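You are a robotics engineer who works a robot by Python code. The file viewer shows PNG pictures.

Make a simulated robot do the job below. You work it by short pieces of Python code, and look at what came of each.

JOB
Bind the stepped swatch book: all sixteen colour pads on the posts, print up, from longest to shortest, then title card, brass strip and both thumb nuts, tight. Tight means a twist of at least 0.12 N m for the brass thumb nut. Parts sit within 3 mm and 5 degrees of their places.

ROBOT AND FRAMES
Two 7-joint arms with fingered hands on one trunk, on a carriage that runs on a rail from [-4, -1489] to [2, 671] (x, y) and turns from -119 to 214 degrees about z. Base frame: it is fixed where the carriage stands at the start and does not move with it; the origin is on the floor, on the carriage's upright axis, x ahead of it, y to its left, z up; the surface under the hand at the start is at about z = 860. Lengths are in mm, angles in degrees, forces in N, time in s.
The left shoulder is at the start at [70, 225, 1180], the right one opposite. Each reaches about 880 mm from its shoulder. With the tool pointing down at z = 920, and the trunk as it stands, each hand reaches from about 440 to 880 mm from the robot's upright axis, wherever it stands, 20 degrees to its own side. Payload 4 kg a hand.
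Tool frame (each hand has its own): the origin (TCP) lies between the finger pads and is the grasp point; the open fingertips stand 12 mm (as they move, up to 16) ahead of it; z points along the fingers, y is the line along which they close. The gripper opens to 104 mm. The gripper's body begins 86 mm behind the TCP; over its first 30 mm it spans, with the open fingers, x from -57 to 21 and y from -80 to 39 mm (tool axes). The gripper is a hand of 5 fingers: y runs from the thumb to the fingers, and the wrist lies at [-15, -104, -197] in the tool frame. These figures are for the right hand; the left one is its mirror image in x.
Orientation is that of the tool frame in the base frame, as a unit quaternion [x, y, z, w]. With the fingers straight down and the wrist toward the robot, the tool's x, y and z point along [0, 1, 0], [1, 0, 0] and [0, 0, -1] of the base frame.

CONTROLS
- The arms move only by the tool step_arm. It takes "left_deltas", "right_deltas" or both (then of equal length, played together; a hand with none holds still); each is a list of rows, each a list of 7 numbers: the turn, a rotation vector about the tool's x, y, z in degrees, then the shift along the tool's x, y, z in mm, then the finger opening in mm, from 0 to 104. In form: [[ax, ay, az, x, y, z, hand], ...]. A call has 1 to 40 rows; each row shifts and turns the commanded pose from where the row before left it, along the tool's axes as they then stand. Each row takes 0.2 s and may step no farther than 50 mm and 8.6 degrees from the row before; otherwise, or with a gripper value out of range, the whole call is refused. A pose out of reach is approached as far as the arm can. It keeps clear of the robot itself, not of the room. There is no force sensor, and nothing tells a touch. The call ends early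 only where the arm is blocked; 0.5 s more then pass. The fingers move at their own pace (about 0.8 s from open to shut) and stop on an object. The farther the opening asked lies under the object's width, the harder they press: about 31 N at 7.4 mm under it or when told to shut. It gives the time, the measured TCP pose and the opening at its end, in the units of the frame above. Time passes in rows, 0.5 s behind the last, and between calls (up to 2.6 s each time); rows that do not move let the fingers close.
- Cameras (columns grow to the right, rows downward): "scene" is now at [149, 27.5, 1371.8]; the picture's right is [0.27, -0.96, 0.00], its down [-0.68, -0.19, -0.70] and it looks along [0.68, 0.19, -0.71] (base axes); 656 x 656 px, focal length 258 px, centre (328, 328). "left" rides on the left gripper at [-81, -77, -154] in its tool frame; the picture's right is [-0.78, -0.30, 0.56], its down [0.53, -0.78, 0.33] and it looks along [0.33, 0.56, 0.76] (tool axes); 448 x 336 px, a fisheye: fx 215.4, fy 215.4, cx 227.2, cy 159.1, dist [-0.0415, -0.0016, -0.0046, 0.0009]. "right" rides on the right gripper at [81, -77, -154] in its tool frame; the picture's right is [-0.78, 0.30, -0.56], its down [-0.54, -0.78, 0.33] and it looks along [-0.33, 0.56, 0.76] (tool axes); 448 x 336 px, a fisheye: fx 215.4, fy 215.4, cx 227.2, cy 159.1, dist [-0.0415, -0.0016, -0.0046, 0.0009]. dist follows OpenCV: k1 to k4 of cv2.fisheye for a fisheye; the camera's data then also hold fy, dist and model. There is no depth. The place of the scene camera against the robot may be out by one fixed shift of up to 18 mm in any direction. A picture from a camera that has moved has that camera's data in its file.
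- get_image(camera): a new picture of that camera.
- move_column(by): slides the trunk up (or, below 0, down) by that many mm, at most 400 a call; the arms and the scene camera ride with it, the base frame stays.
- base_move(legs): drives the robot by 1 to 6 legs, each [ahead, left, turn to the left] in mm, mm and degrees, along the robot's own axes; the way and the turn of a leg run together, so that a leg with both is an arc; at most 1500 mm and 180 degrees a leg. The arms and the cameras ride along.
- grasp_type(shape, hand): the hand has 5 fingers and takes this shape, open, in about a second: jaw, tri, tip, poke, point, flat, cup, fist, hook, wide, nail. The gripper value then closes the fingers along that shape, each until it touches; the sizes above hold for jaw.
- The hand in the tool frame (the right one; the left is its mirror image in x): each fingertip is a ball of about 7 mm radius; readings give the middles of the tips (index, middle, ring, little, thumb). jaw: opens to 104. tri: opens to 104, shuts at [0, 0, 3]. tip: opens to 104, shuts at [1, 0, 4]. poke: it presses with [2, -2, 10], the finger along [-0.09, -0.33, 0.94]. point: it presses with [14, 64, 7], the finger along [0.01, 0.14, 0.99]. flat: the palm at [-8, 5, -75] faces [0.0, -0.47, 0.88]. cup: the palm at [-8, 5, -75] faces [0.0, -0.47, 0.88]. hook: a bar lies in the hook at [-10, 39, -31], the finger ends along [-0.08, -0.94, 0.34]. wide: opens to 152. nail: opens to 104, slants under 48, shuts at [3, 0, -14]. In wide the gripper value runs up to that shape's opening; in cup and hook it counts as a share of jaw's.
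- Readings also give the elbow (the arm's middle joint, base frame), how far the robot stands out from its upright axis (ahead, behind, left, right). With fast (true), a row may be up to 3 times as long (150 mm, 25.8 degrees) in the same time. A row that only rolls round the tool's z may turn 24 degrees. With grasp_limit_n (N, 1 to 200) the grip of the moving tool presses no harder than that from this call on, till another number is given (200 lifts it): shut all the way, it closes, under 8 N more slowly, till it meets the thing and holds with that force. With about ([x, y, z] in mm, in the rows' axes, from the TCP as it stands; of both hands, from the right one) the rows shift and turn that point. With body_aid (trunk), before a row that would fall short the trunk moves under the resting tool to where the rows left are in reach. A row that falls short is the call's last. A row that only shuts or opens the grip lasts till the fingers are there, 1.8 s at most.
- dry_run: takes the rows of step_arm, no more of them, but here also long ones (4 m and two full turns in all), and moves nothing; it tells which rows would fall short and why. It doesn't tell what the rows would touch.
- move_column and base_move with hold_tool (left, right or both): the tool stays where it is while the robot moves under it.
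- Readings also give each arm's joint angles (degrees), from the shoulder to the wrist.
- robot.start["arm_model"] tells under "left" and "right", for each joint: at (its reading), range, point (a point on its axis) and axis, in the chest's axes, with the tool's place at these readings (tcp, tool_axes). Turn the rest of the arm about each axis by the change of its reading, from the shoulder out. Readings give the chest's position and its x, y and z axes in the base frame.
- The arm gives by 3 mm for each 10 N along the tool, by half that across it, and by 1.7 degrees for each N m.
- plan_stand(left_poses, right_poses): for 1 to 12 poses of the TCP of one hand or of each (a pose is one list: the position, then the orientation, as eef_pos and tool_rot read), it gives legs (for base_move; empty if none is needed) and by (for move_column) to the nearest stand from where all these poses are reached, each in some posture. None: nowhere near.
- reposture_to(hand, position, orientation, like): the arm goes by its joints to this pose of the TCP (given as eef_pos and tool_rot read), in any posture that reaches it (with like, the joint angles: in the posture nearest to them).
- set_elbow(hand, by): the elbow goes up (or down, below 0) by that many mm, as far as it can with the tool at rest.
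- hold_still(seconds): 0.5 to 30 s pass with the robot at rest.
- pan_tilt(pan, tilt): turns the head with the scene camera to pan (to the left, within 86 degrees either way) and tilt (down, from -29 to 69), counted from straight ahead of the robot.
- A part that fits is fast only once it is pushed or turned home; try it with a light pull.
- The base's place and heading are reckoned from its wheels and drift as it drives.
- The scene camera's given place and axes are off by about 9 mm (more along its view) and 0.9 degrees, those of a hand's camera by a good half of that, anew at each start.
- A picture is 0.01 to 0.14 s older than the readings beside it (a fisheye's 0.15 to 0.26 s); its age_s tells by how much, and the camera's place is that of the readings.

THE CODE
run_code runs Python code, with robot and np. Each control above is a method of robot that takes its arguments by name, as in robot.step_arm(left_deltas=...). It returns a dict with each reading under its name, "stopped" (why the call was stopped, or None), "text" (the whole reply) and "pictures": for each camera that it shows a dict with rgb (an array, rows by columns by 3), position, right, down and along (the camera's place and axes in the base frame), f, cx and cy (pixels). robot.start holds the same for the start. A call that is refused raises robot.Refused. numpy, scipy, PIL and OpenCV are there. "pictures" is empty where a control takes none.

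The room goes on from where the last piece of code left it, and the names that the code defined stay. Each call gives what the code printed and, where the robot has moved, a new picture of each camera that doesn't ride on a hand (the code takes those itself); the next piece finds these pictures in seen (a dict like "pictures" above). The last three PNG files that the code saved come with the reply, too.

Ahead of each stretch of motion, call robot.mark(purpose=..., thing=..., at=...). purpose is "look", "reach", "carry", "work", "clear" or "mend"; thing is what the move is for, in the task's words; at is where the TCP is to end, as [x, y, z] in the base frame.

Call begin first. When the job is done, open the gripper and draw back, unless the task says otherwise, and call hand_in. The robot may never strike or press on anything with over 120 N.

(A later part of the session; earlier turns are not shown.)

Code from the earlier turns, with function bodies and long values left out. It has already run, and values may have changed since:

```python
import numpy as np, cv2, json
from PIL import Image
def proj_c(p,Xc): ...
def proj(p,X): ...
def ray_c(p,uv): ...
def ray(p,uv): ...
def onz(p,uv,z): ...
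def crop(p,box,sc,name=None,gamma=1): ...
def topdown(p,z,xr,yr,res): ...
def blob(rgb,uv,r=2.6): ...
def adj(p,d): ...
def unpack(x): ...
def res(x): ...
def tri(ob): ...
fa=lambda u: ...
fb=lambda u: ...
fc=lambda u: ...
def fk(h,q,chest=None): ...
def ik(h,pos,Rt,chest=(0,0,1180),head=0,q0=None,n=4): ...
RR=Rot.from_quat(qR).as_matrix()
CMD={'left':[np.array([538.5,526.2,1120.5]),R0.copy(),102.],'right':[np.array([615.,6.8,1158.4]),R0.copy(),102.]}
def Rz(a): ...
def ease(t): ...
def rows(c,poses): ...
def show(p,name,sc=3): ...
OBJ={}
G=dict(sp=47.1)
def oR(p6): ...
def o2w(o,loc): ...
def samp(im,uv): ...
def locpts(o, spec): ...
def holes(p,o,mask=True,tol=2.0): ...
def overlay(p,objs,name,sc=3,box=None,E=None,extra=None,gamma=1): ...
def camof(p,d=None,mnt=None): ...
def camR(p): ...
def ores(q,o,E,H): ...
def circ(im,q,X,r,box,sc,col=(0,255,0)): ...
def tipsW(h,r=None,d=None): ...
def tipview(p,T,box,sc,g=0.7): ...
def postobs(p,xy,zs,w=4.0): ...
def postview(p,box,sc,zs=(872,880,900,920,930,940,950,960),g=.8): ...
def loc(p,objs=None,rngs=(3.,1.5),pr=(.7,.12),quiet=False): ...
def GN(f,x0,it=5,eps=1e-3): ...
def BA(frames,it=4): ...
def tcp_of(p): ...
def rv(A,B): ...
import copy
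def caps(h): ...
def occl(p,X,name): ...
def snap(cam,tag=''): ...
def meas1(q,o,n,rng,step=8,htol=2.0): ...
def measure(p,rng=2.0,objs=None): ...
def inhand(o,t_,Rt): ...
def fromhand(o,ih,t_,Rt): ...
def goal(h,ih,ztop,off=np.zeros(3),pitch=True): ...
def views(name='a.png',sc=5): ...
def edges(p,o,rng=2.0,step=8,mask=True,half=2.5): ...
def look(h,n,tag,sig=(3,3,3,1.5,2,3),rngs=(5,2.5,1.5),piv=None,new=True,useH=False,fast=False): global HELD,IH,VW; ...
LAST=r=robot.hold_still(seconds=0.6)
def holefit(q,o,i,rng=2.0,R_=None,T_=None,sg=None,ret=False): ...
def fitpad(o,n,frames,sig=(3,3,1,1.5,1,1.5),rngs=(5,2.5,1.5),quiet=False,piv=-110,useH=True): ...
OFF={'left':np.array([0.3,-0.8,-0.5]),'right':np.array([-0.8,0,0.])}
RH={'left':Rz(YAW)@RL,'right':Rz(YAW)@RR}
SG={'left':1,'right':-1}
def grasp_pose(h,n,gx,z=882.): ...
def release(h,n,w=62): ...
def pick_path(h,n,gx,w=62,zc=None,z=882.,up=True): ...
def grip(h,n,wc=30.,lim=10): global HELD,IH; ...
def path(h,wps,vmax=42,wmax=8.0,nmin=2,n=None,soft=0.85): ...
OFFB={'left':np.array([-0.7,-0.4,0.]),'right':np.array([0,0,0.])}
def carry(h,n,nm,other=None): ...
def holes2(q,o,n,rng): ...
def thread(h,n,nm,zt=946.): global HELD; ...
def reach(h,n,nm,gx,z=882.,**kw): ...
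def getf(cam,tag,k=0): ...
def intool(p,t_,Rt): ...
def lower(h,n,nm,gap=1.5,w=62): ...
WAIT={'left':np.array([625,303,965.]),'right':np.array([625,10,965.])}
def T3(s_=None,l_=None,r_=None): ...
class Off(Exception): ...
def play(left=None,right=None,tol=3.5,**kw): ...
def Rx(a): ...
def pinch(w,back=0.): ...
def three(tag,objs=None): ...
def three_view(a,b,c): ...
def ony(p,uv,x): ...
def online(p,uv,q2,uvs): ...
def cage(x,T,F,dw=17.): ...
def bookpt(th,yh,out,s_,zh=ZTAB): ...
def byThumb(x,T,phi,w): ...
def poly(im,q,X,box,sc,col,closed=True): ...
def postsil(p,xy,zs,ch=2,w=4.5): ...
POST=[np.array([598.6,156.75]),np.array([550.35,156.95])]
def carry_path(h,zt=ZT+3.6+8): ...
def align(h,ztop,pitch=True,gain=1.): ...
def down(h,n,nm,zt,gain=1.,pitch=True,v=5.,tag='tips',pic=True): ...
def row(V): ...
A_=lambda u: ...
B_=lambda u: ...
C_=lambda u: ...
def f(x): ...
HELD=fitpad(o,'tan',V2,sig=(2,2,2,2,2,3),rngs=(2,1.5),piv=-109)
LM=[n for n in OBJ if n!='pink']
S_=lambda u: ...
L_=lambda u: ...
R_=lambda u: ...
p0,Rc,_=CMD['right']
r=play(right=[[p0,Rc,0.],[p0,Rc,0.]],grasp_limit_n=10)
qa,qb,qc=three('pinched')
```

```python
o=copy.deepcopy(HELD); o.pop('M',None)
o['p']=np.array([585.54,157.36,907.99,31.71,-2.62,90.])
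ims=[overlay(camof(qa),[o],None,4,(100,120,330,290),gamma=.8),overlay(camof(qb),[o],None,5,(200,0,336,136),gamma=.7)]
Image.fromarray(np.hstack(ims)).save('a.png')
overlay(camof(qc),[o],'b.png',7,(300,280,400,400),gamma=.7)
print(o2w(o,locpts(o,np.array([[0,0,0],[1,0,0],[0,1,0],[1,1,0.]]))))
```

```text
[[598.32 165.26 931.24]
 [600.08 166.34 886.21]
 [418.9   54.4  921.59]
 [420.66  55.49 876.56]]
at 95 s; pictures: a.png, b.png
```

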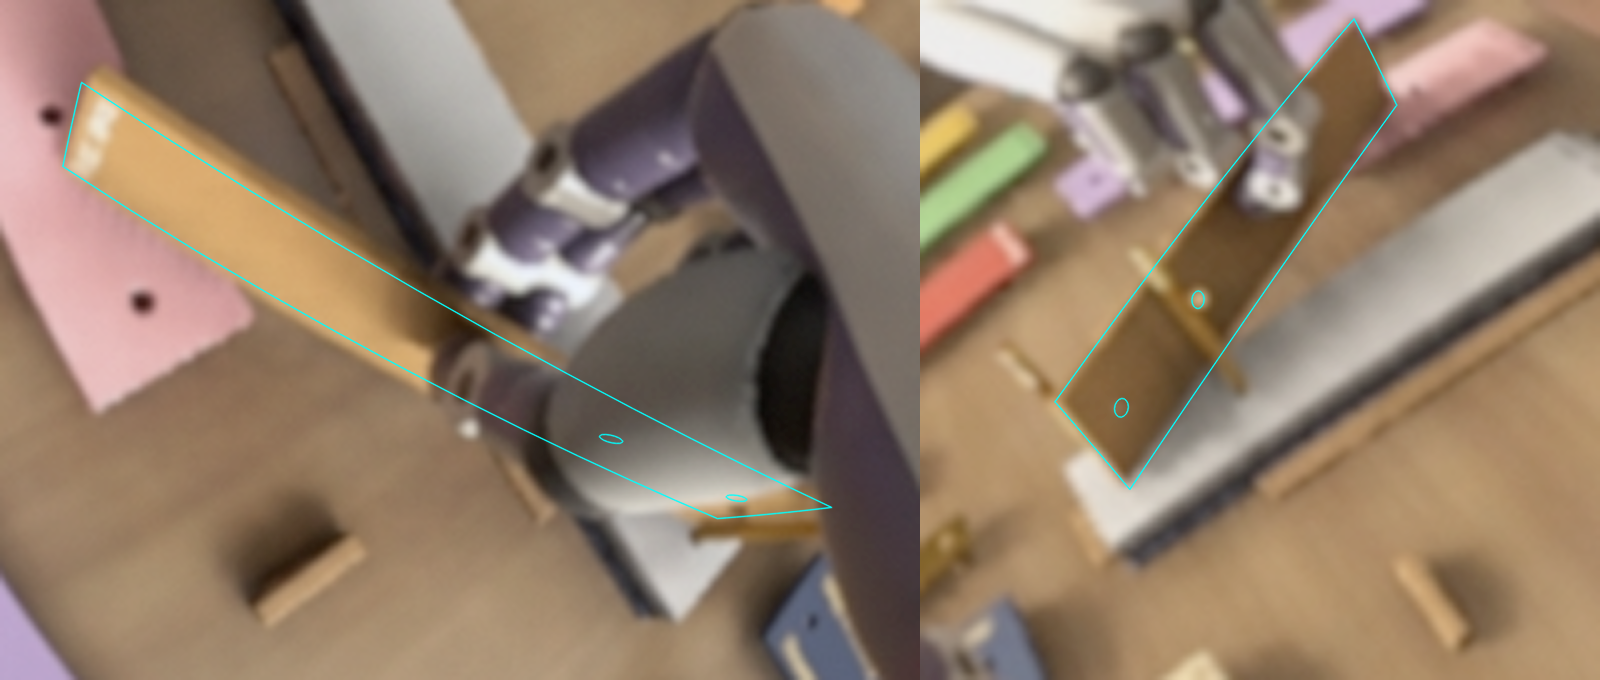

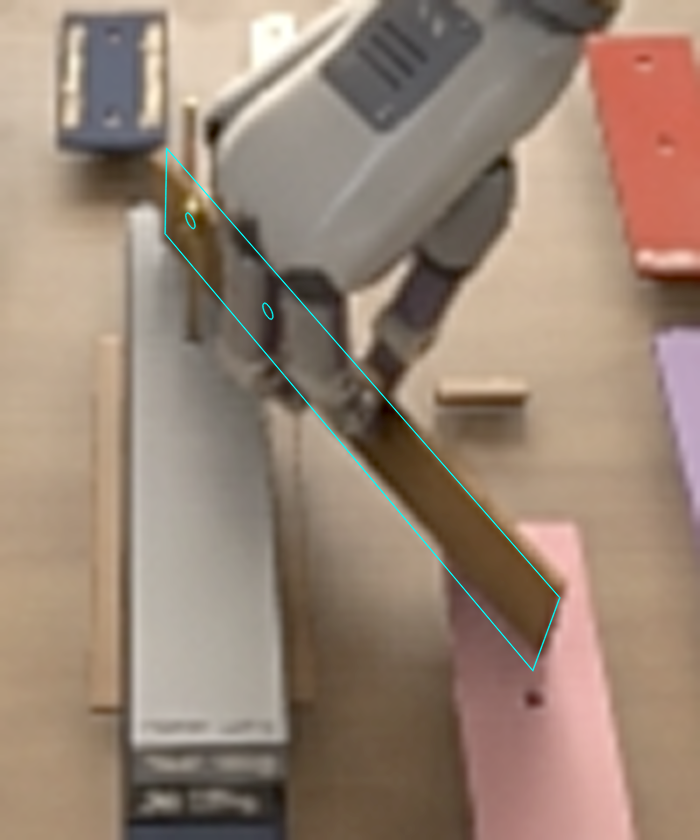

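```python
p0,Rc,_=CMD['right']; e_=np.array([np.cos(np.radians(31.7)),np.sin(np.radians(31.7)),0])
tg=p0+[0,0,16]-e_*24
robot.mark(purpose="mend",thing="tan colour pad",at=tg.tolist())
pl=path('right',[(p0+[0,0,9]-e_*2,Rc,0.),(tg,Rc,0.)],vmax=9)
r=play(right=pl+[pl[-1]])
print(r['right_width'],r['right_fingertips'])
qa,qb,qc=three('lift1')
o['p'][:3]+=tg-p0
ims=[overlay(camof(qa),[o],None,4,(100,120,330,290),gamma=.8),overlay(camof(qb),[o],None,5,(200,0,336,136),gamma=.7)]
Image.fromarray(np.hstack(ims)).save('a.png')
overlay(camof(qc),[o],'b.png',7,(300,280,420,420),gamma=.7);
```

```text
right cmd [480.19  93.58 936.74] err [ 0.11  0.42 -0.04] rot [ 0.28 -0.16 -0.12] w 0.1 t 96.3 n 7
0.1 [[9.0, 4.8, 3.9], [-7.8, 6.2, 4.0], [-24.8, -5.1, -65.0], [-36.8, -6.1, -70.5], [-1.0, -8.7, 3.7]]
right lift1 d [ 0.32  0.48 -0.64 -0.07 -0.01  0.02] sd [0.19 0.13 0.21 0.08 0.09 0.05] n 132 rms 0.38
left lift1 d [ 0.31  0.    1.47  0.1   0.01 -0.1 ] sd [0.23 0.12 0.26 0.06 0.09 0.03] n 231 rms 0.41
scene lift1 d [-0.33 -0.06 -0.04  0.02  0.   -0.02] sd [0.48 0.54 0.39 0.04 0.05 0.03] n 503 rms 0.21
at 96 s; pictures: scene, a.png, b.png
```

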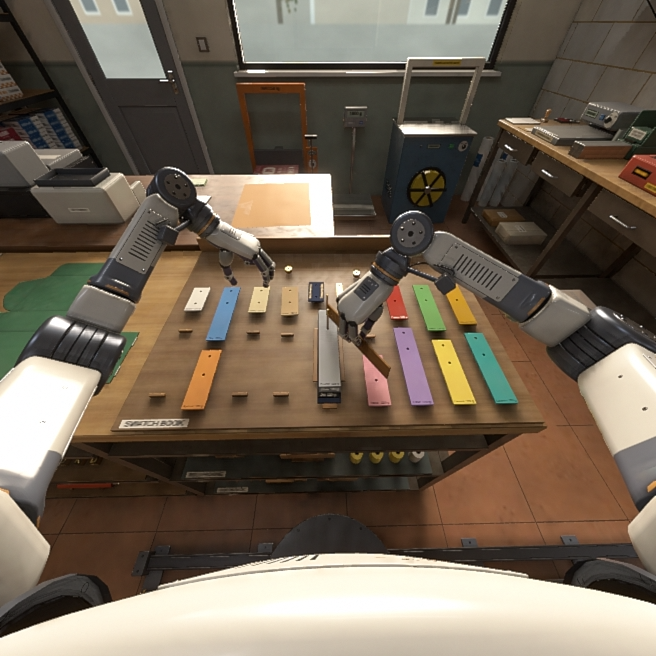

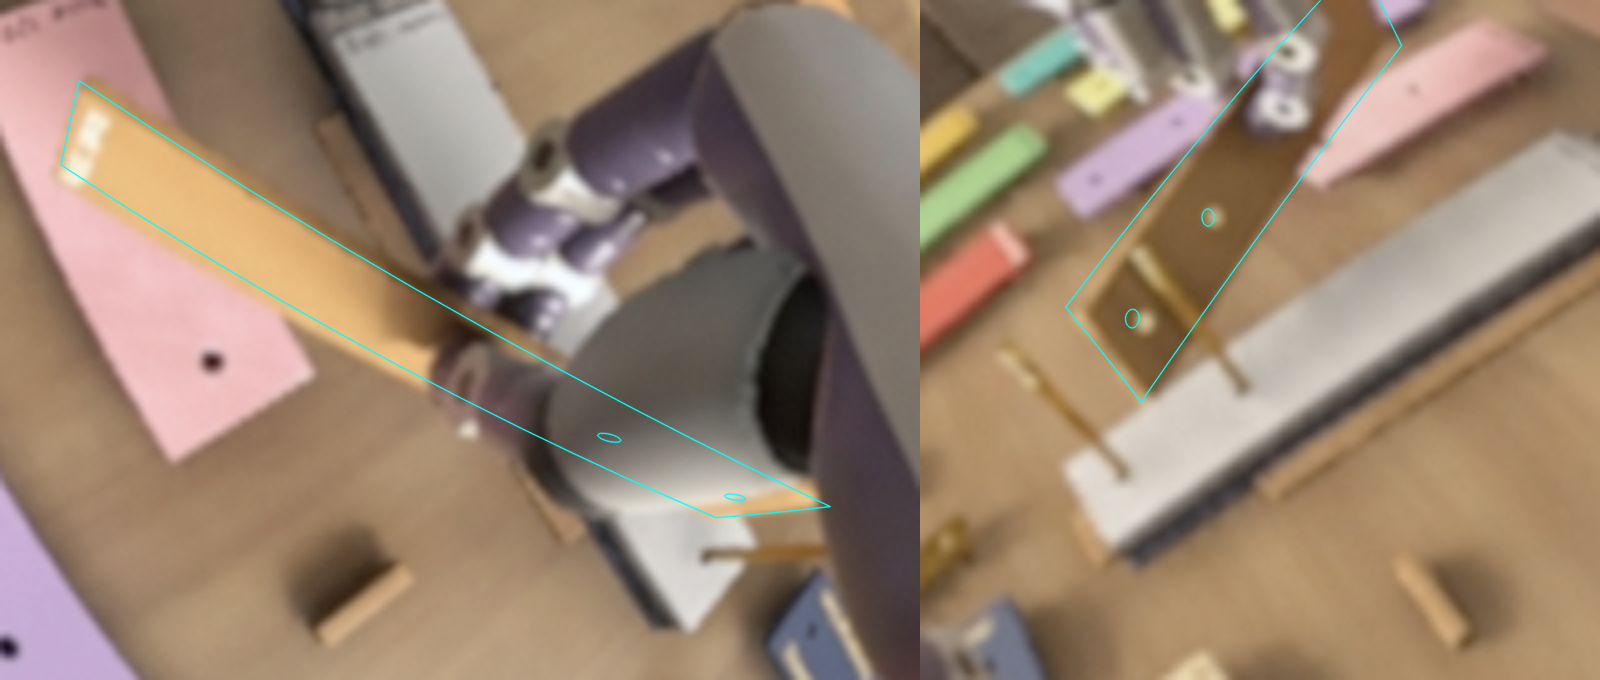

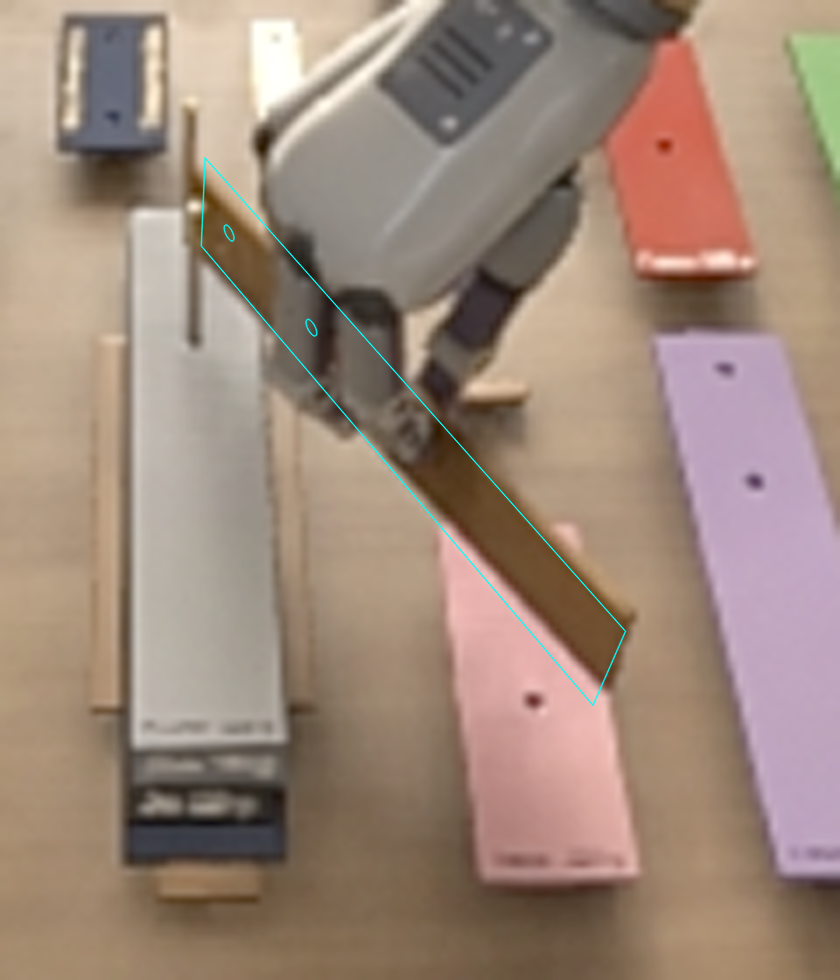

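```python
p0,Rc,_=CMD['right']
tg=np.array([600.,34.5,915.])-OFF['right']*[1,1,0]
robot.mark(purpose="mend",thing="tan colour pad",at=tg.tolist())
pl=path('right',[(p0+[4,-22,2],Rz(26)@RR,0.),(np.array([555.,40,934]),Rz(7)@RR,0.),(tg,RH['right'],0.)],vmax=22,wmax=6)
for k in pl:
    hd=k[0]+k[1]@[-114,0,0]; print(np.round(k[0]),np.round(hd),round(np.linalg.norm(hd[:2]-POST[0])))
r=play(right=pl+[pl[-1]]*2)
print(r['right_width'],r['right_fingertips'])
qa,qb,qc=three('stand1')
o['p']=np.array([698,33,899.5,-0.35,1.,90.])
ims=[overlay(camof(qa),[o],None,3,(100,100,400,330),gamma=.8),overlay(camof(qb),[o],None,5,(160,0,298,138),gamma=.7)]
Image.fromarray(np.hstack(ims)).save('a.png')
overlay(camof(qc),[o],'b.png',7,(310,260,430,400),gamma=.7);
```

```text
[481.  88. 937.] [579. 146. 937.] 23
[482.  77. 938.] [583. 130. 938.] 30
[487.  67. 939.] [591. 114. 939.] 43
[499.  58. 938.] [606.  97. 938.] 61
[518.  50. 937.] [628.  79. 937.] 83
[540.  43. 936.] [652.  63. 936.] 107
[558.  39. 933.] [672.  52. 933.] 128
[574.  36. 929.] [688.  43. 929.] 144
[587.  35. 923.] [701.  38. 923.] 157
[597.  34. 918.] [711.  34. 918.] 166
[601.  34. 915.] [715.  33. 915.] 170
right cmd [601.2  33.7 915. ] err [-1.   0.5  0. ] rot [ 0.11 -0.34  0.01] w 0.0 t 99.0 n 13
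0.0 [[9.8, 6.0, 4.2], [-8.5, 5.4, 2.6], [-25.1, -4.0, -65.3], [-36.8, -6.1, -70.5], [1.4, -9.7, 3.7]]
right stand1 d [-0.51  0.06 -1.73 -0.04 -0.02  0.1 ] sd [0.14 0.08 0.18 0.06 0.07 0.03] n 203 rms 0.33
left stand1 d [ 0.28 -0.09  1.45  0.14 -0.01 -0.1 ] sd [0.25 0.14 0.26 0.08 0.11 0.03] n 203 rms 0.43
scene stand1 d [-0.31 -0.11 -0.02  0.02  0.01 -0.02] sd [0.45 0.49 0.38 0.03 0.05 0.03] n 556 rms 0.21
at 99 s; pictures: scene, a.png, b.png
```

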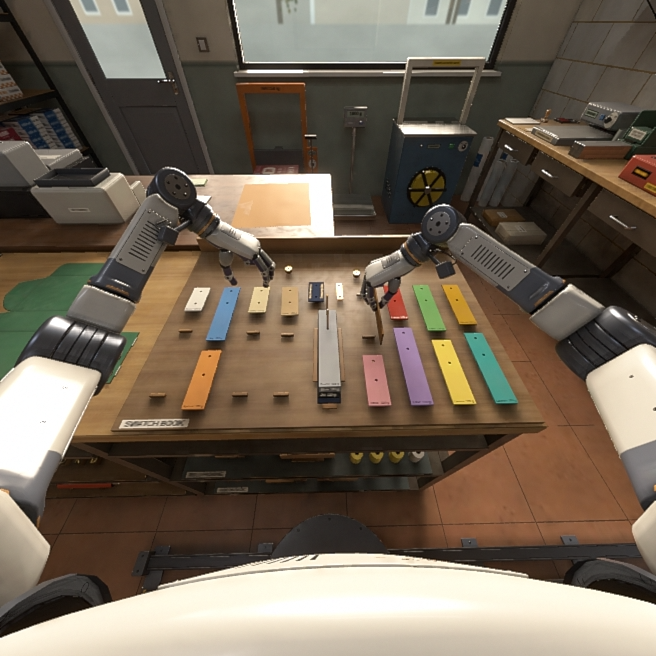

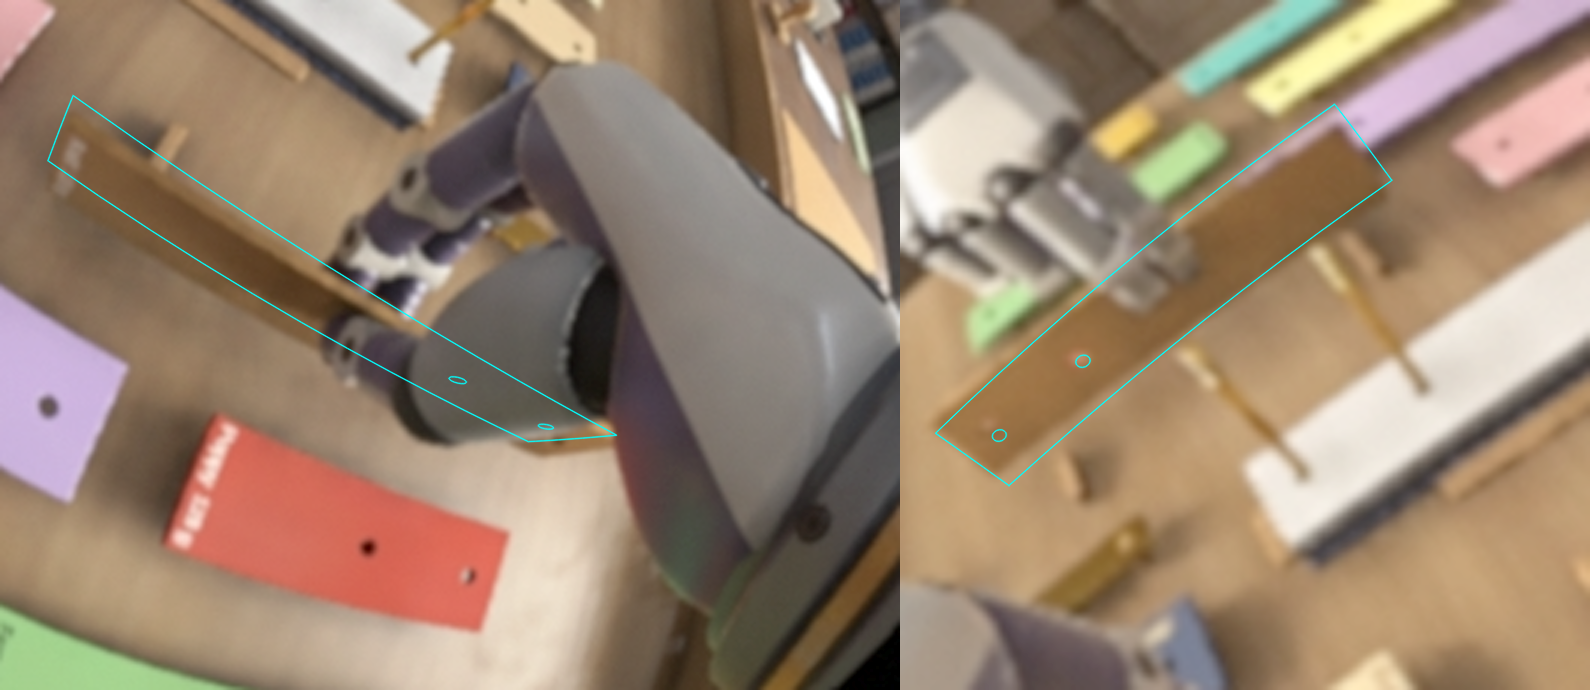

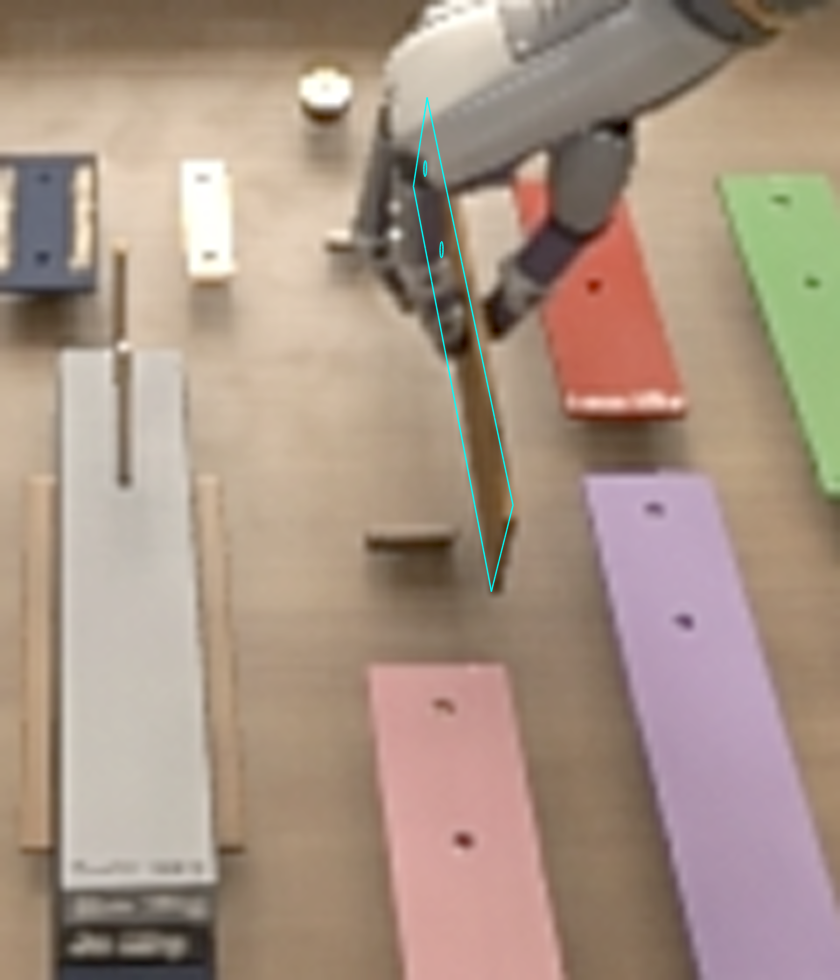

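```python
Lc=lambda x,y:(160+(x-900+.5)/5-.5,(y+.5)/5-.5); Sc=lambda x,y:(310+(x+.5)/7-.5,260+(y+.5)/7-.5); Rc_=lambda x,y:(100+(x+.5)/3-.5,100+(y+.5)/3-.5)
A,B,C=camof(qa),camof(qb),camof(qc)
print('tail top',tri([(B,Lc(1340,125)),(C,Sc(514,520)),(A,Rc_(72,118))]))
print('tail bot',tri([(B,Lc(1390,197)),(C,Sc(497,595)),(A,Rc_(50,187))]))
print('head bot',tri([(B,Lc(997,472)),(A,Rc_(535,455))]))
o['p']=np.array([698,31,901,-1,-2.,90.])
for p in (qa,qb,qc): p['block']={}
o2=fitpad(o,'tan',[qa,qb,qc],sig=(3,3,3,2,3,4),rngs=(4,2.5,1.5),useH=False)
print(o2w(o2,locpts(o2,np.array([[0,0,0],[1,0,0],[0,1,0],[1,1,0.]]))))
ims=[overlay(camof(qa),[o2],None,3,(100,100,400,330),gamma=.8),overlay(camof(qb),[o2],None,5,(160,0,298,138),gamma=.7)]
Image.fromarray(np.hstack(ims)).save('a.png')
# the rests
print('near rest',[onz(C,Sc(x,535),877) for x in (367,453)])
print(tipsW('right',d=qa['d']))
```

```text
tail top (array([505.7 ,  32.71, 915.45]), [array([ 0.2, -0.3]), array([-0.5, -0.2]), array([-0.5,  1.3])])
tail bot (array([506.96,  30.41, 871.66]), [array([-0.2, -0.1]), array([-0.2,  0.1]), array([-0.2,  0.1])])
head bot (array([714.39,  26.61, 882.06]), [array([ 0., -0.]), array([0., 0.])])
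tan pose [700.12  27.94 902.37  -1.37  -2.64  84.5 ] dx [ 2.19 -2.36  0.14 -0.37 -0.64 -5.5 ] sd [0.38 0.18 0.25 0.16 0.25 0.47]
    right s0:13/-0.25 s1:12/0.01 s2:6/-0.07 H None []
    left s0:20/-0.18 s1:33/-0.04 s2:7/0.23 s3:6/0.26 H None []
    scene  H None []
[[715.19  29.74 925.52]
 [717.16  25.37 880.71]
 [504.35  34.77 915.79]
 [506.32  30.4  870.97]]
near rest [array([530.27,  72.67, 877.  ]), array([529.49,  42.69, 877.  ])]
[[589.95  40.31 909.02]
 [608.23  39.63 910.74]
 [624.36  30.06 978.73]
 [636.02  27.9  984.  ]
 [598.27  24.57 909.55]]
at 99 s; pictures: a.png
```

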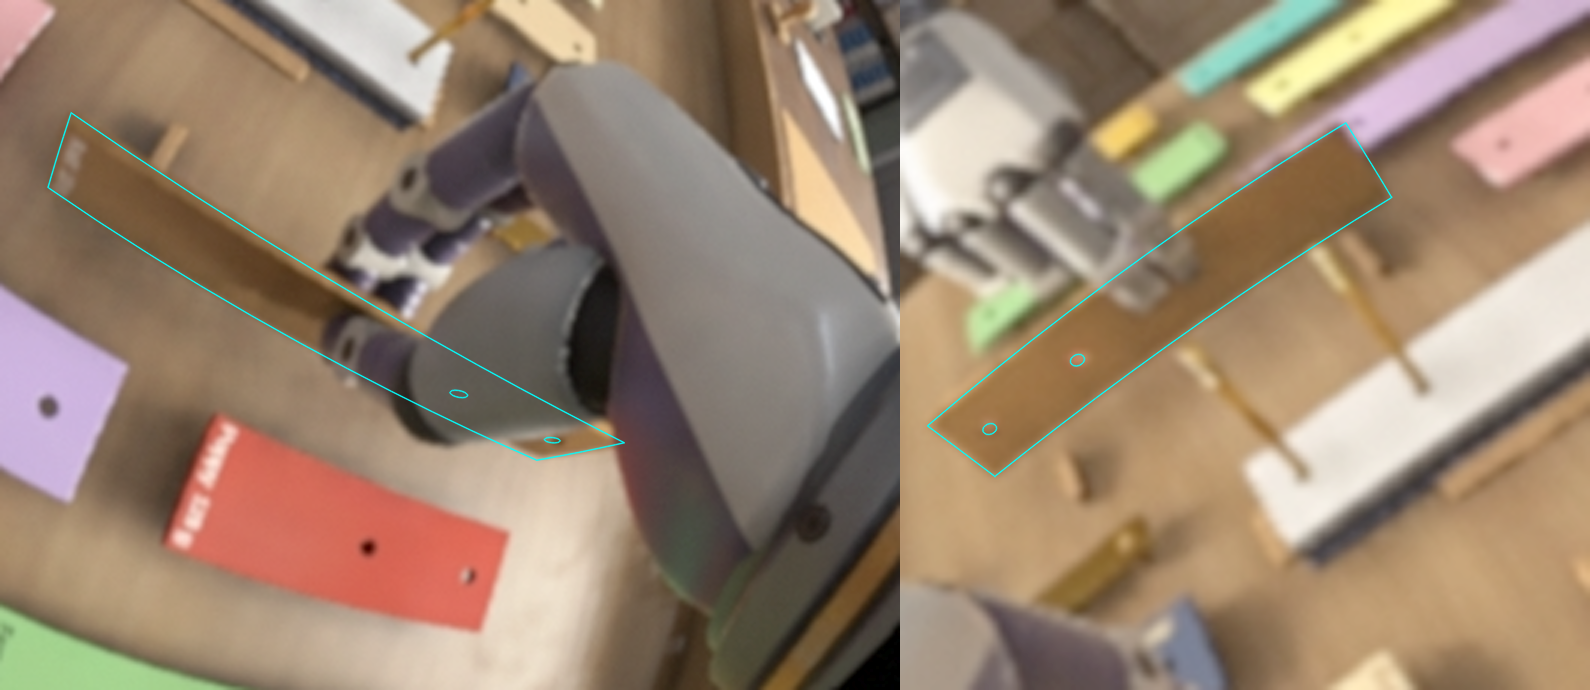

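```python
RT_=Rx(-10)@Rz(1.0)@RH['right']; dO=np.array([-1.5,.6,-1.7])
def byF(y,z,w,Rm=RT_,x=599.7): return [np.array([x,y,z])-Rm[:,1]*(6.2+w/2)-Rm[:,2]*3.5-dO,Rm,float(w)]
k0=[np.array([601.2,44.1,905.0]),RT_,0.]
robot.mark(purpose="mend",thing="tan colour pad",at=k0[0].tolist())
pl=path('right',[(np.array([601.2,43.,910.]),Rx(-9)@Rz(1.0)@RH['right'],0.),tuple(k0)],vmax=5,wmax=4)
pl+=[k0,byF(51.5,897,6),byF(54,892,14),byF(56.5,886.5,22),byF(59,882,29),byF(59,882,29)]
for k in pl: print(np.round(k[0],1),k[2])
r=play(right=pl)
qa,qb,qc=three('recline')
print(tipsW('right',d=qa['d']))
Image.fromarray(np.hstack([crop(qa,(100,100,400,330),3,gamma=.8),crop(qb,(160,0,298,138),5,gamma=.7)])).save('a.png')
crop(qc,(310,260,430,400),7,'b.png',gamma=.7);
```

```text
[601.2  35.4 914.8] 0.0
[601.2  38.6 913.8] 0.0
[601.2  41.5 911.9] 0.0
[601.2  43.2 909.5] 0.0
[601.2  44.  906.6] 0.0
[601.2  44.1 905. ] 0.0
[601.2  44.1 905. ] 0.0
[601.3  42.4 903.7] 6.0
[601.3  41.  899.4] 14.0
[601.4  39.6 894.6] 22.0
[601.4  38.6 890.7] 29.0
[601.4  38.6 890.7] 29.0
right cmd [601.43  38.62 890.74] err [-0.13 -1.72 -0.94] rot [ 0.02 -0.08 -0.3 ] w 29.1 t 101.9 n 12
right recline d [ 0.51 -0.26 -1.92 -0.08 -0.07  0.02] sd [0.12 0.08 0.16 0.05 0.07 0.04] n 191 rms 0.38
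left recline d [ 0.28  0.    1.47  0.09 -0.   -0.1 ] sd [0.25 0.15 0.26 0.08 0.12 0.03] n 223 rms 0.41
scene recline d [-0.42  0.   -0.08  0.01 -0.   -0.02] sd [0.45 0.48 0.38 0.03 0.05 0.03] n 548 rms 0.2
[[592.18  57.48 880.91]
 [609.98  57.83 879.97]
 [626.34  40.04 945.11]
 [637.83  40.88 952.29]
 [602.15  14.19 889.02]]
at 102 s; pictures: scene, a.png, b.png
```

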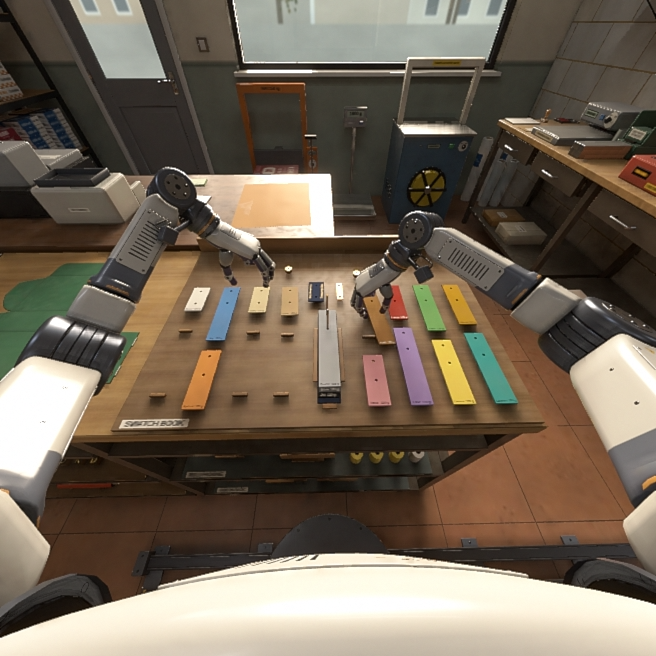

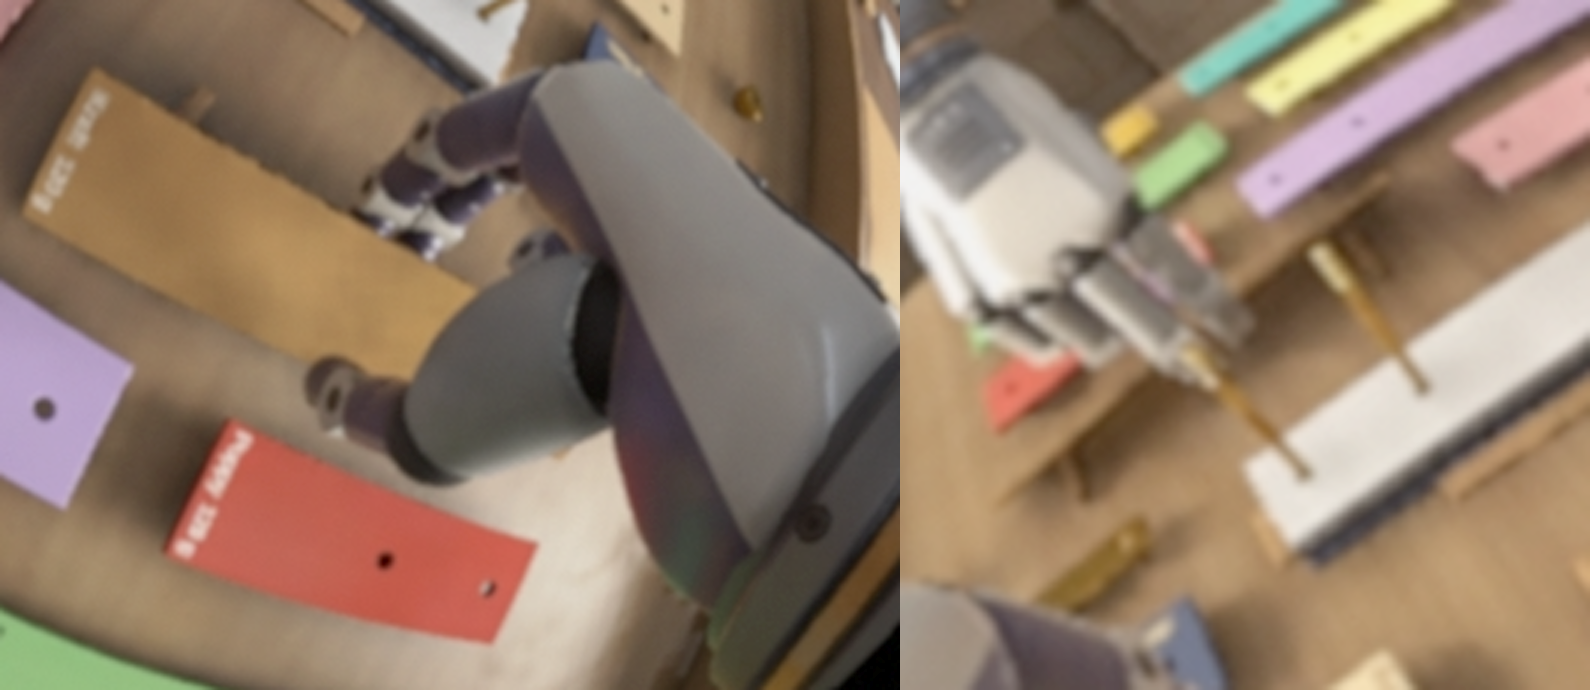

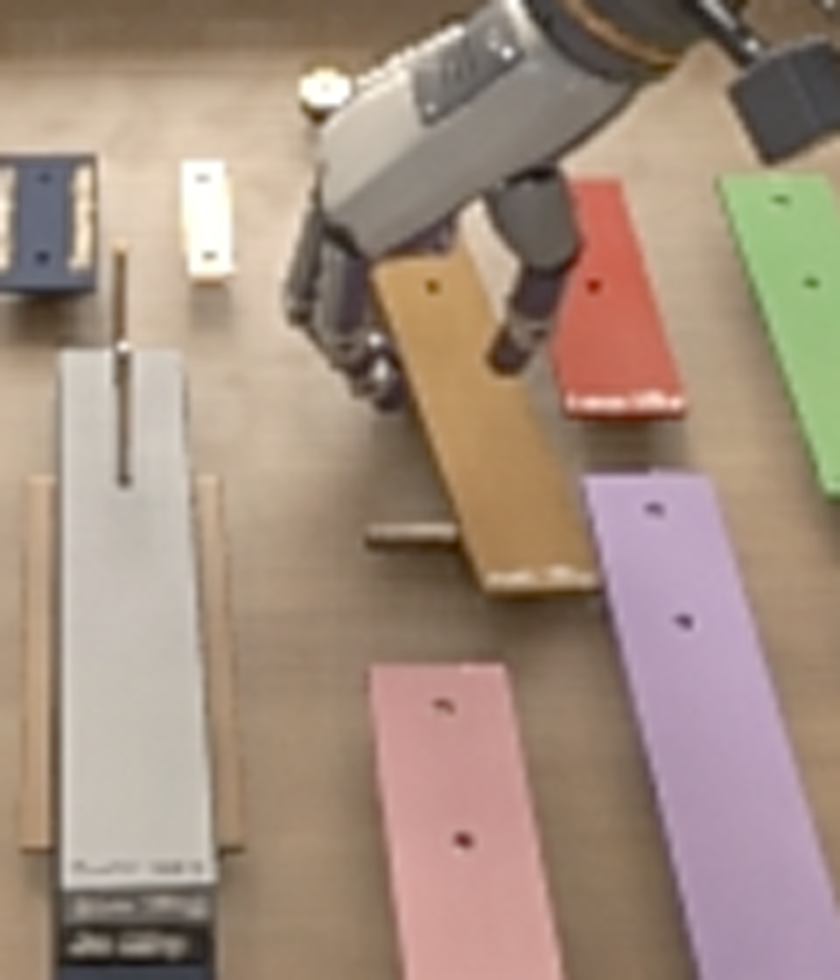

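```python
A,B,C=camof(qa),camof(qb),camof(qc)
print('tail left',tri([(C,Sc(482,588)),(A,Rc_(95,68))]))
print('tail right',tri([(C,Sc(598,580)),(A,Rc_(22,215))]))
o['p']=np.array([699,22,876,0,0,15.])
o2=fitpad(o,'tan',[qa,qc],sig=(5,5,5,2,1,8),rngs=(6,4,2.5,1.5),useH=False)
print(o2w(o2,locpts(o2,np.array([[0,0,0],[1,0,0],[0,1,0],[1,1,0.]]))))
ims=[overlay(A,[o2,OBJ['red'],OBJ['purple']],None,3,(90,100,390,330),gamma=.8),overlay(B,[o2,OBJ['red'],OBJ['purple']],None,5,(160,0,298,138),gamma=.7)]
Image.fromarray(np.hstack(ims)).save('a.png')
overlay(C,[o2,OBJ['red'],OBJ['purple']],'b.png',7,(330,260,450,400),gamma=.7);
```

```text
tail left (array([500.2 ,  45.53, 892.5 ]), [array([-2.6, -1.8]), array([-8.6,  3.5])])
tail right (array([505.48,   5.01, 885.99]), [array([-2.8, -1.1]), array([-7.4,  4.5])])
tan pose [700.95  28.66 873.76   4.51   0.55  -0.69] dx [  2.3   -2.    -1.18   4.51   0.55 -15.69] sd [0.35 0.6  0.8  0.6  0.46 3.63]
    right s0:1/0.17 s1:7/0.34 s2:1/0.12 s3:4/0.02 H None []
    scene s0:16/-0.21 s1:9/-0.19 H None []
[[715.2   52.39 873.34]
 [718.75   7.46 873.88]
 [504.74  35.78 875.37]
 [508.29  -9.15 875.91]]
at 102 s; pictures: a.png, b.png
```

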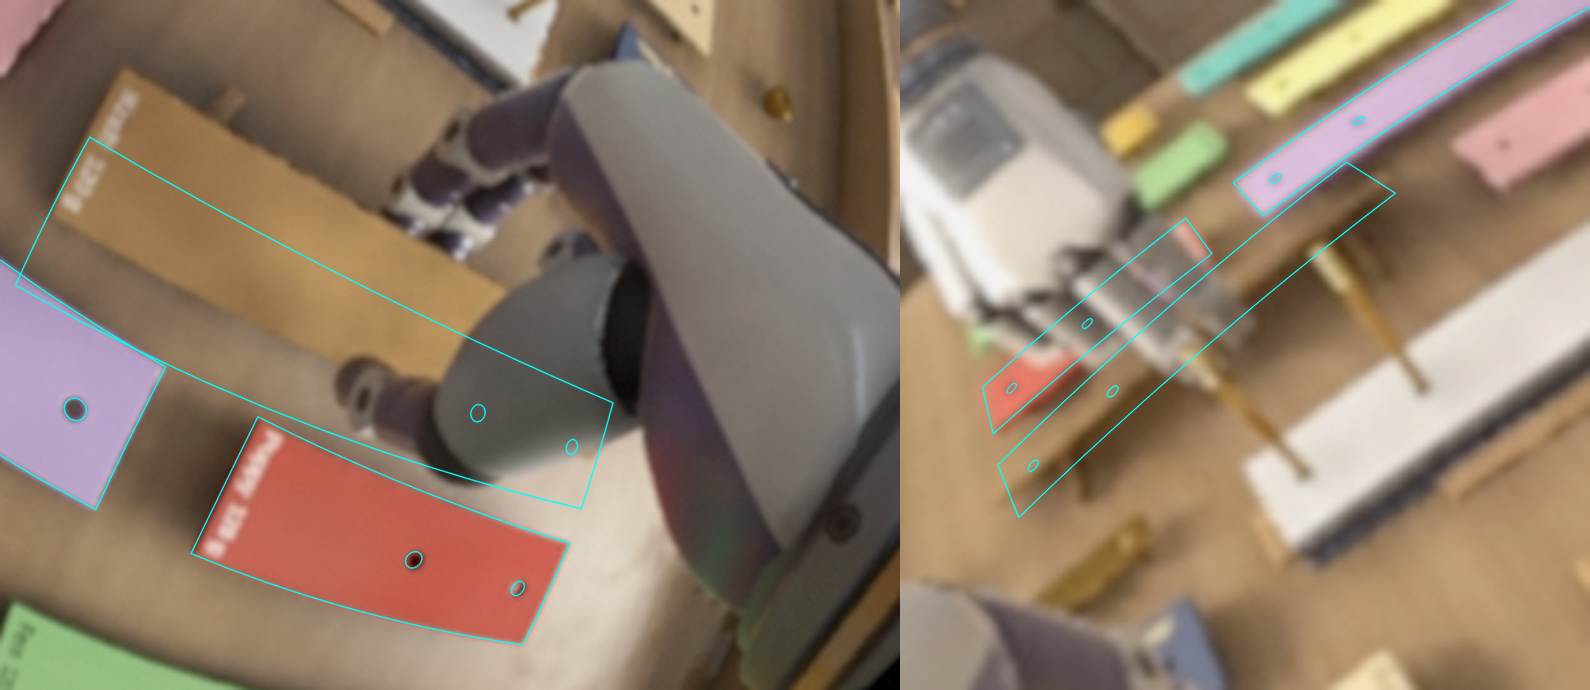

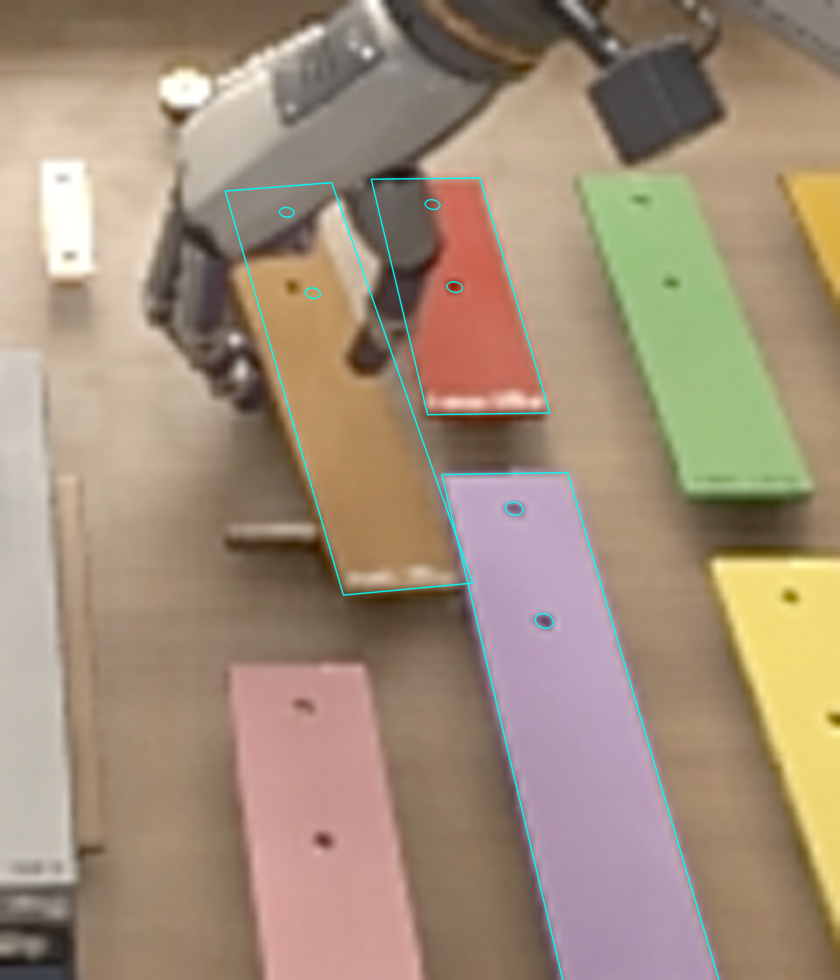

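```python
qa,qb,qc=three('recline2'); A,B,C=camof(qa),camof(qb),camof(qc)
ims=[overlay(A,[OBJ['red'],OBJ['purple']],None,3,(90,100,390,330),gamma=.8),overlay(B,[OBJ['red'],OBJ['purple']],None,5,(160,0,298,138),gamma=.7)]
Image.fromarray(np.hstack(ims)).save('a.png')
overlay(C,[OBJ['red'],OBJ['purple']],'b.png',7,(330,260,450,400),gamma=.7);
```

```text
right recline2 d [ 0.5  -0.25 -1.92 -0.08 -0.07  0.02] sd [0.12 0.08 0.16 0.05 0.07 0.04] n 191 rms 0.38
left recline2 d [ 0.26  0.02  1.48  0.08 -0.01 -0.1 ] sd [0.25 0.15 0.26 0.08 0.12 0.03] n 222 rms 0.41
scene recline2 d [-0.43  0.01 -0.09  0.01 -0.   -0.03] sd [0.45 0.48 0.38 0.03 0.05 0.03] n 549 rms 0.2
at 102 s; pictures: a.png, b.png
```

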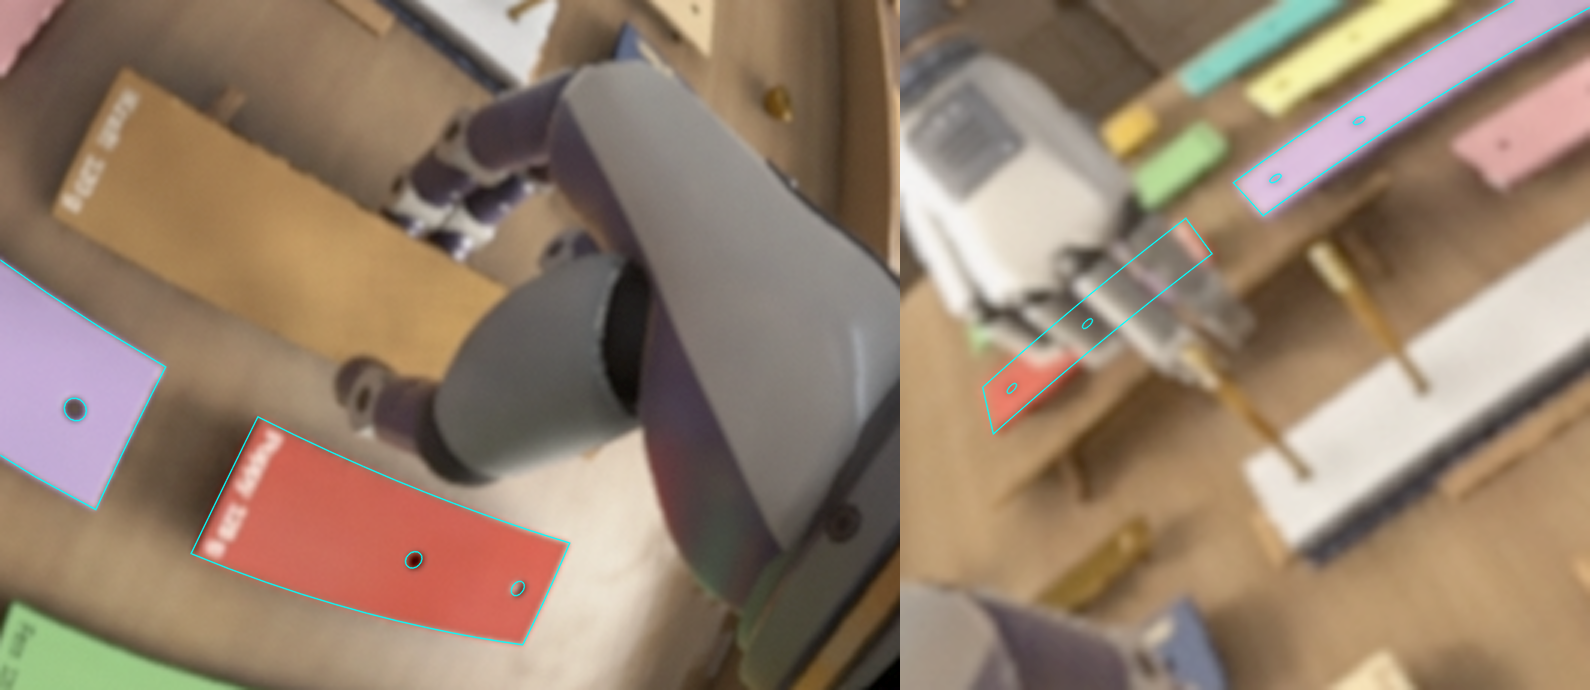

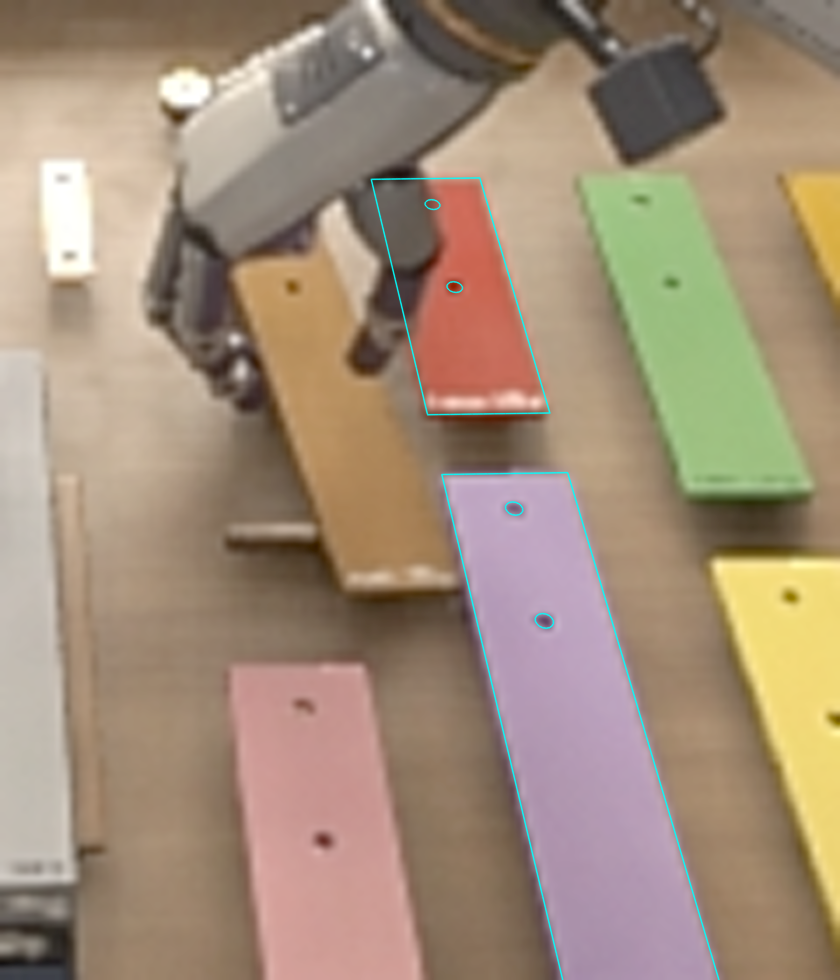

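```python
r=robot.hold_still(seconds=0.5); LAST=r
qa,qb,qc=three('recline3'); A,B,C=camof(qa),camof(qb),camof(qc)
ims=[overlay(A,[OBJ['red'],OBJ['purple']],None,3,(90,100,390,330),gamma=.8),overlay(B,[OBJ['red'],OBJ['purple']],None,5,(160,0,298,138),gamma=.7)]
Image.fromarray(np.hstack(ims)).save('a.png')
overlay(C,[OBJ['red'],OBJ['purple']],'b.png',7,(330,260,450,400),gamma=.7);
```

```text
right recline3 d [ 0.33 -0.11 -1.89 -0.09 -0.07  0.03] sd [0.12 0.08 0.16 0.05 0.07 0.04] n 194 rms 0.39
left recline3 d [ 0.28 -0.03  1.49  0.1   0.01 -0.1 ] sd [0.25 0.15 0.26 0.08 0.12 0.03] n 222 rms 0.42
scene recline3 d [-0.41 -0.   -0.1   0.01 -0.   -0.02] sd [0.45 0.48 0.38 0.03 0.05 0.03] n 549 rms 0.21
at 102 s; pictures: scene, a.png, b.png
```

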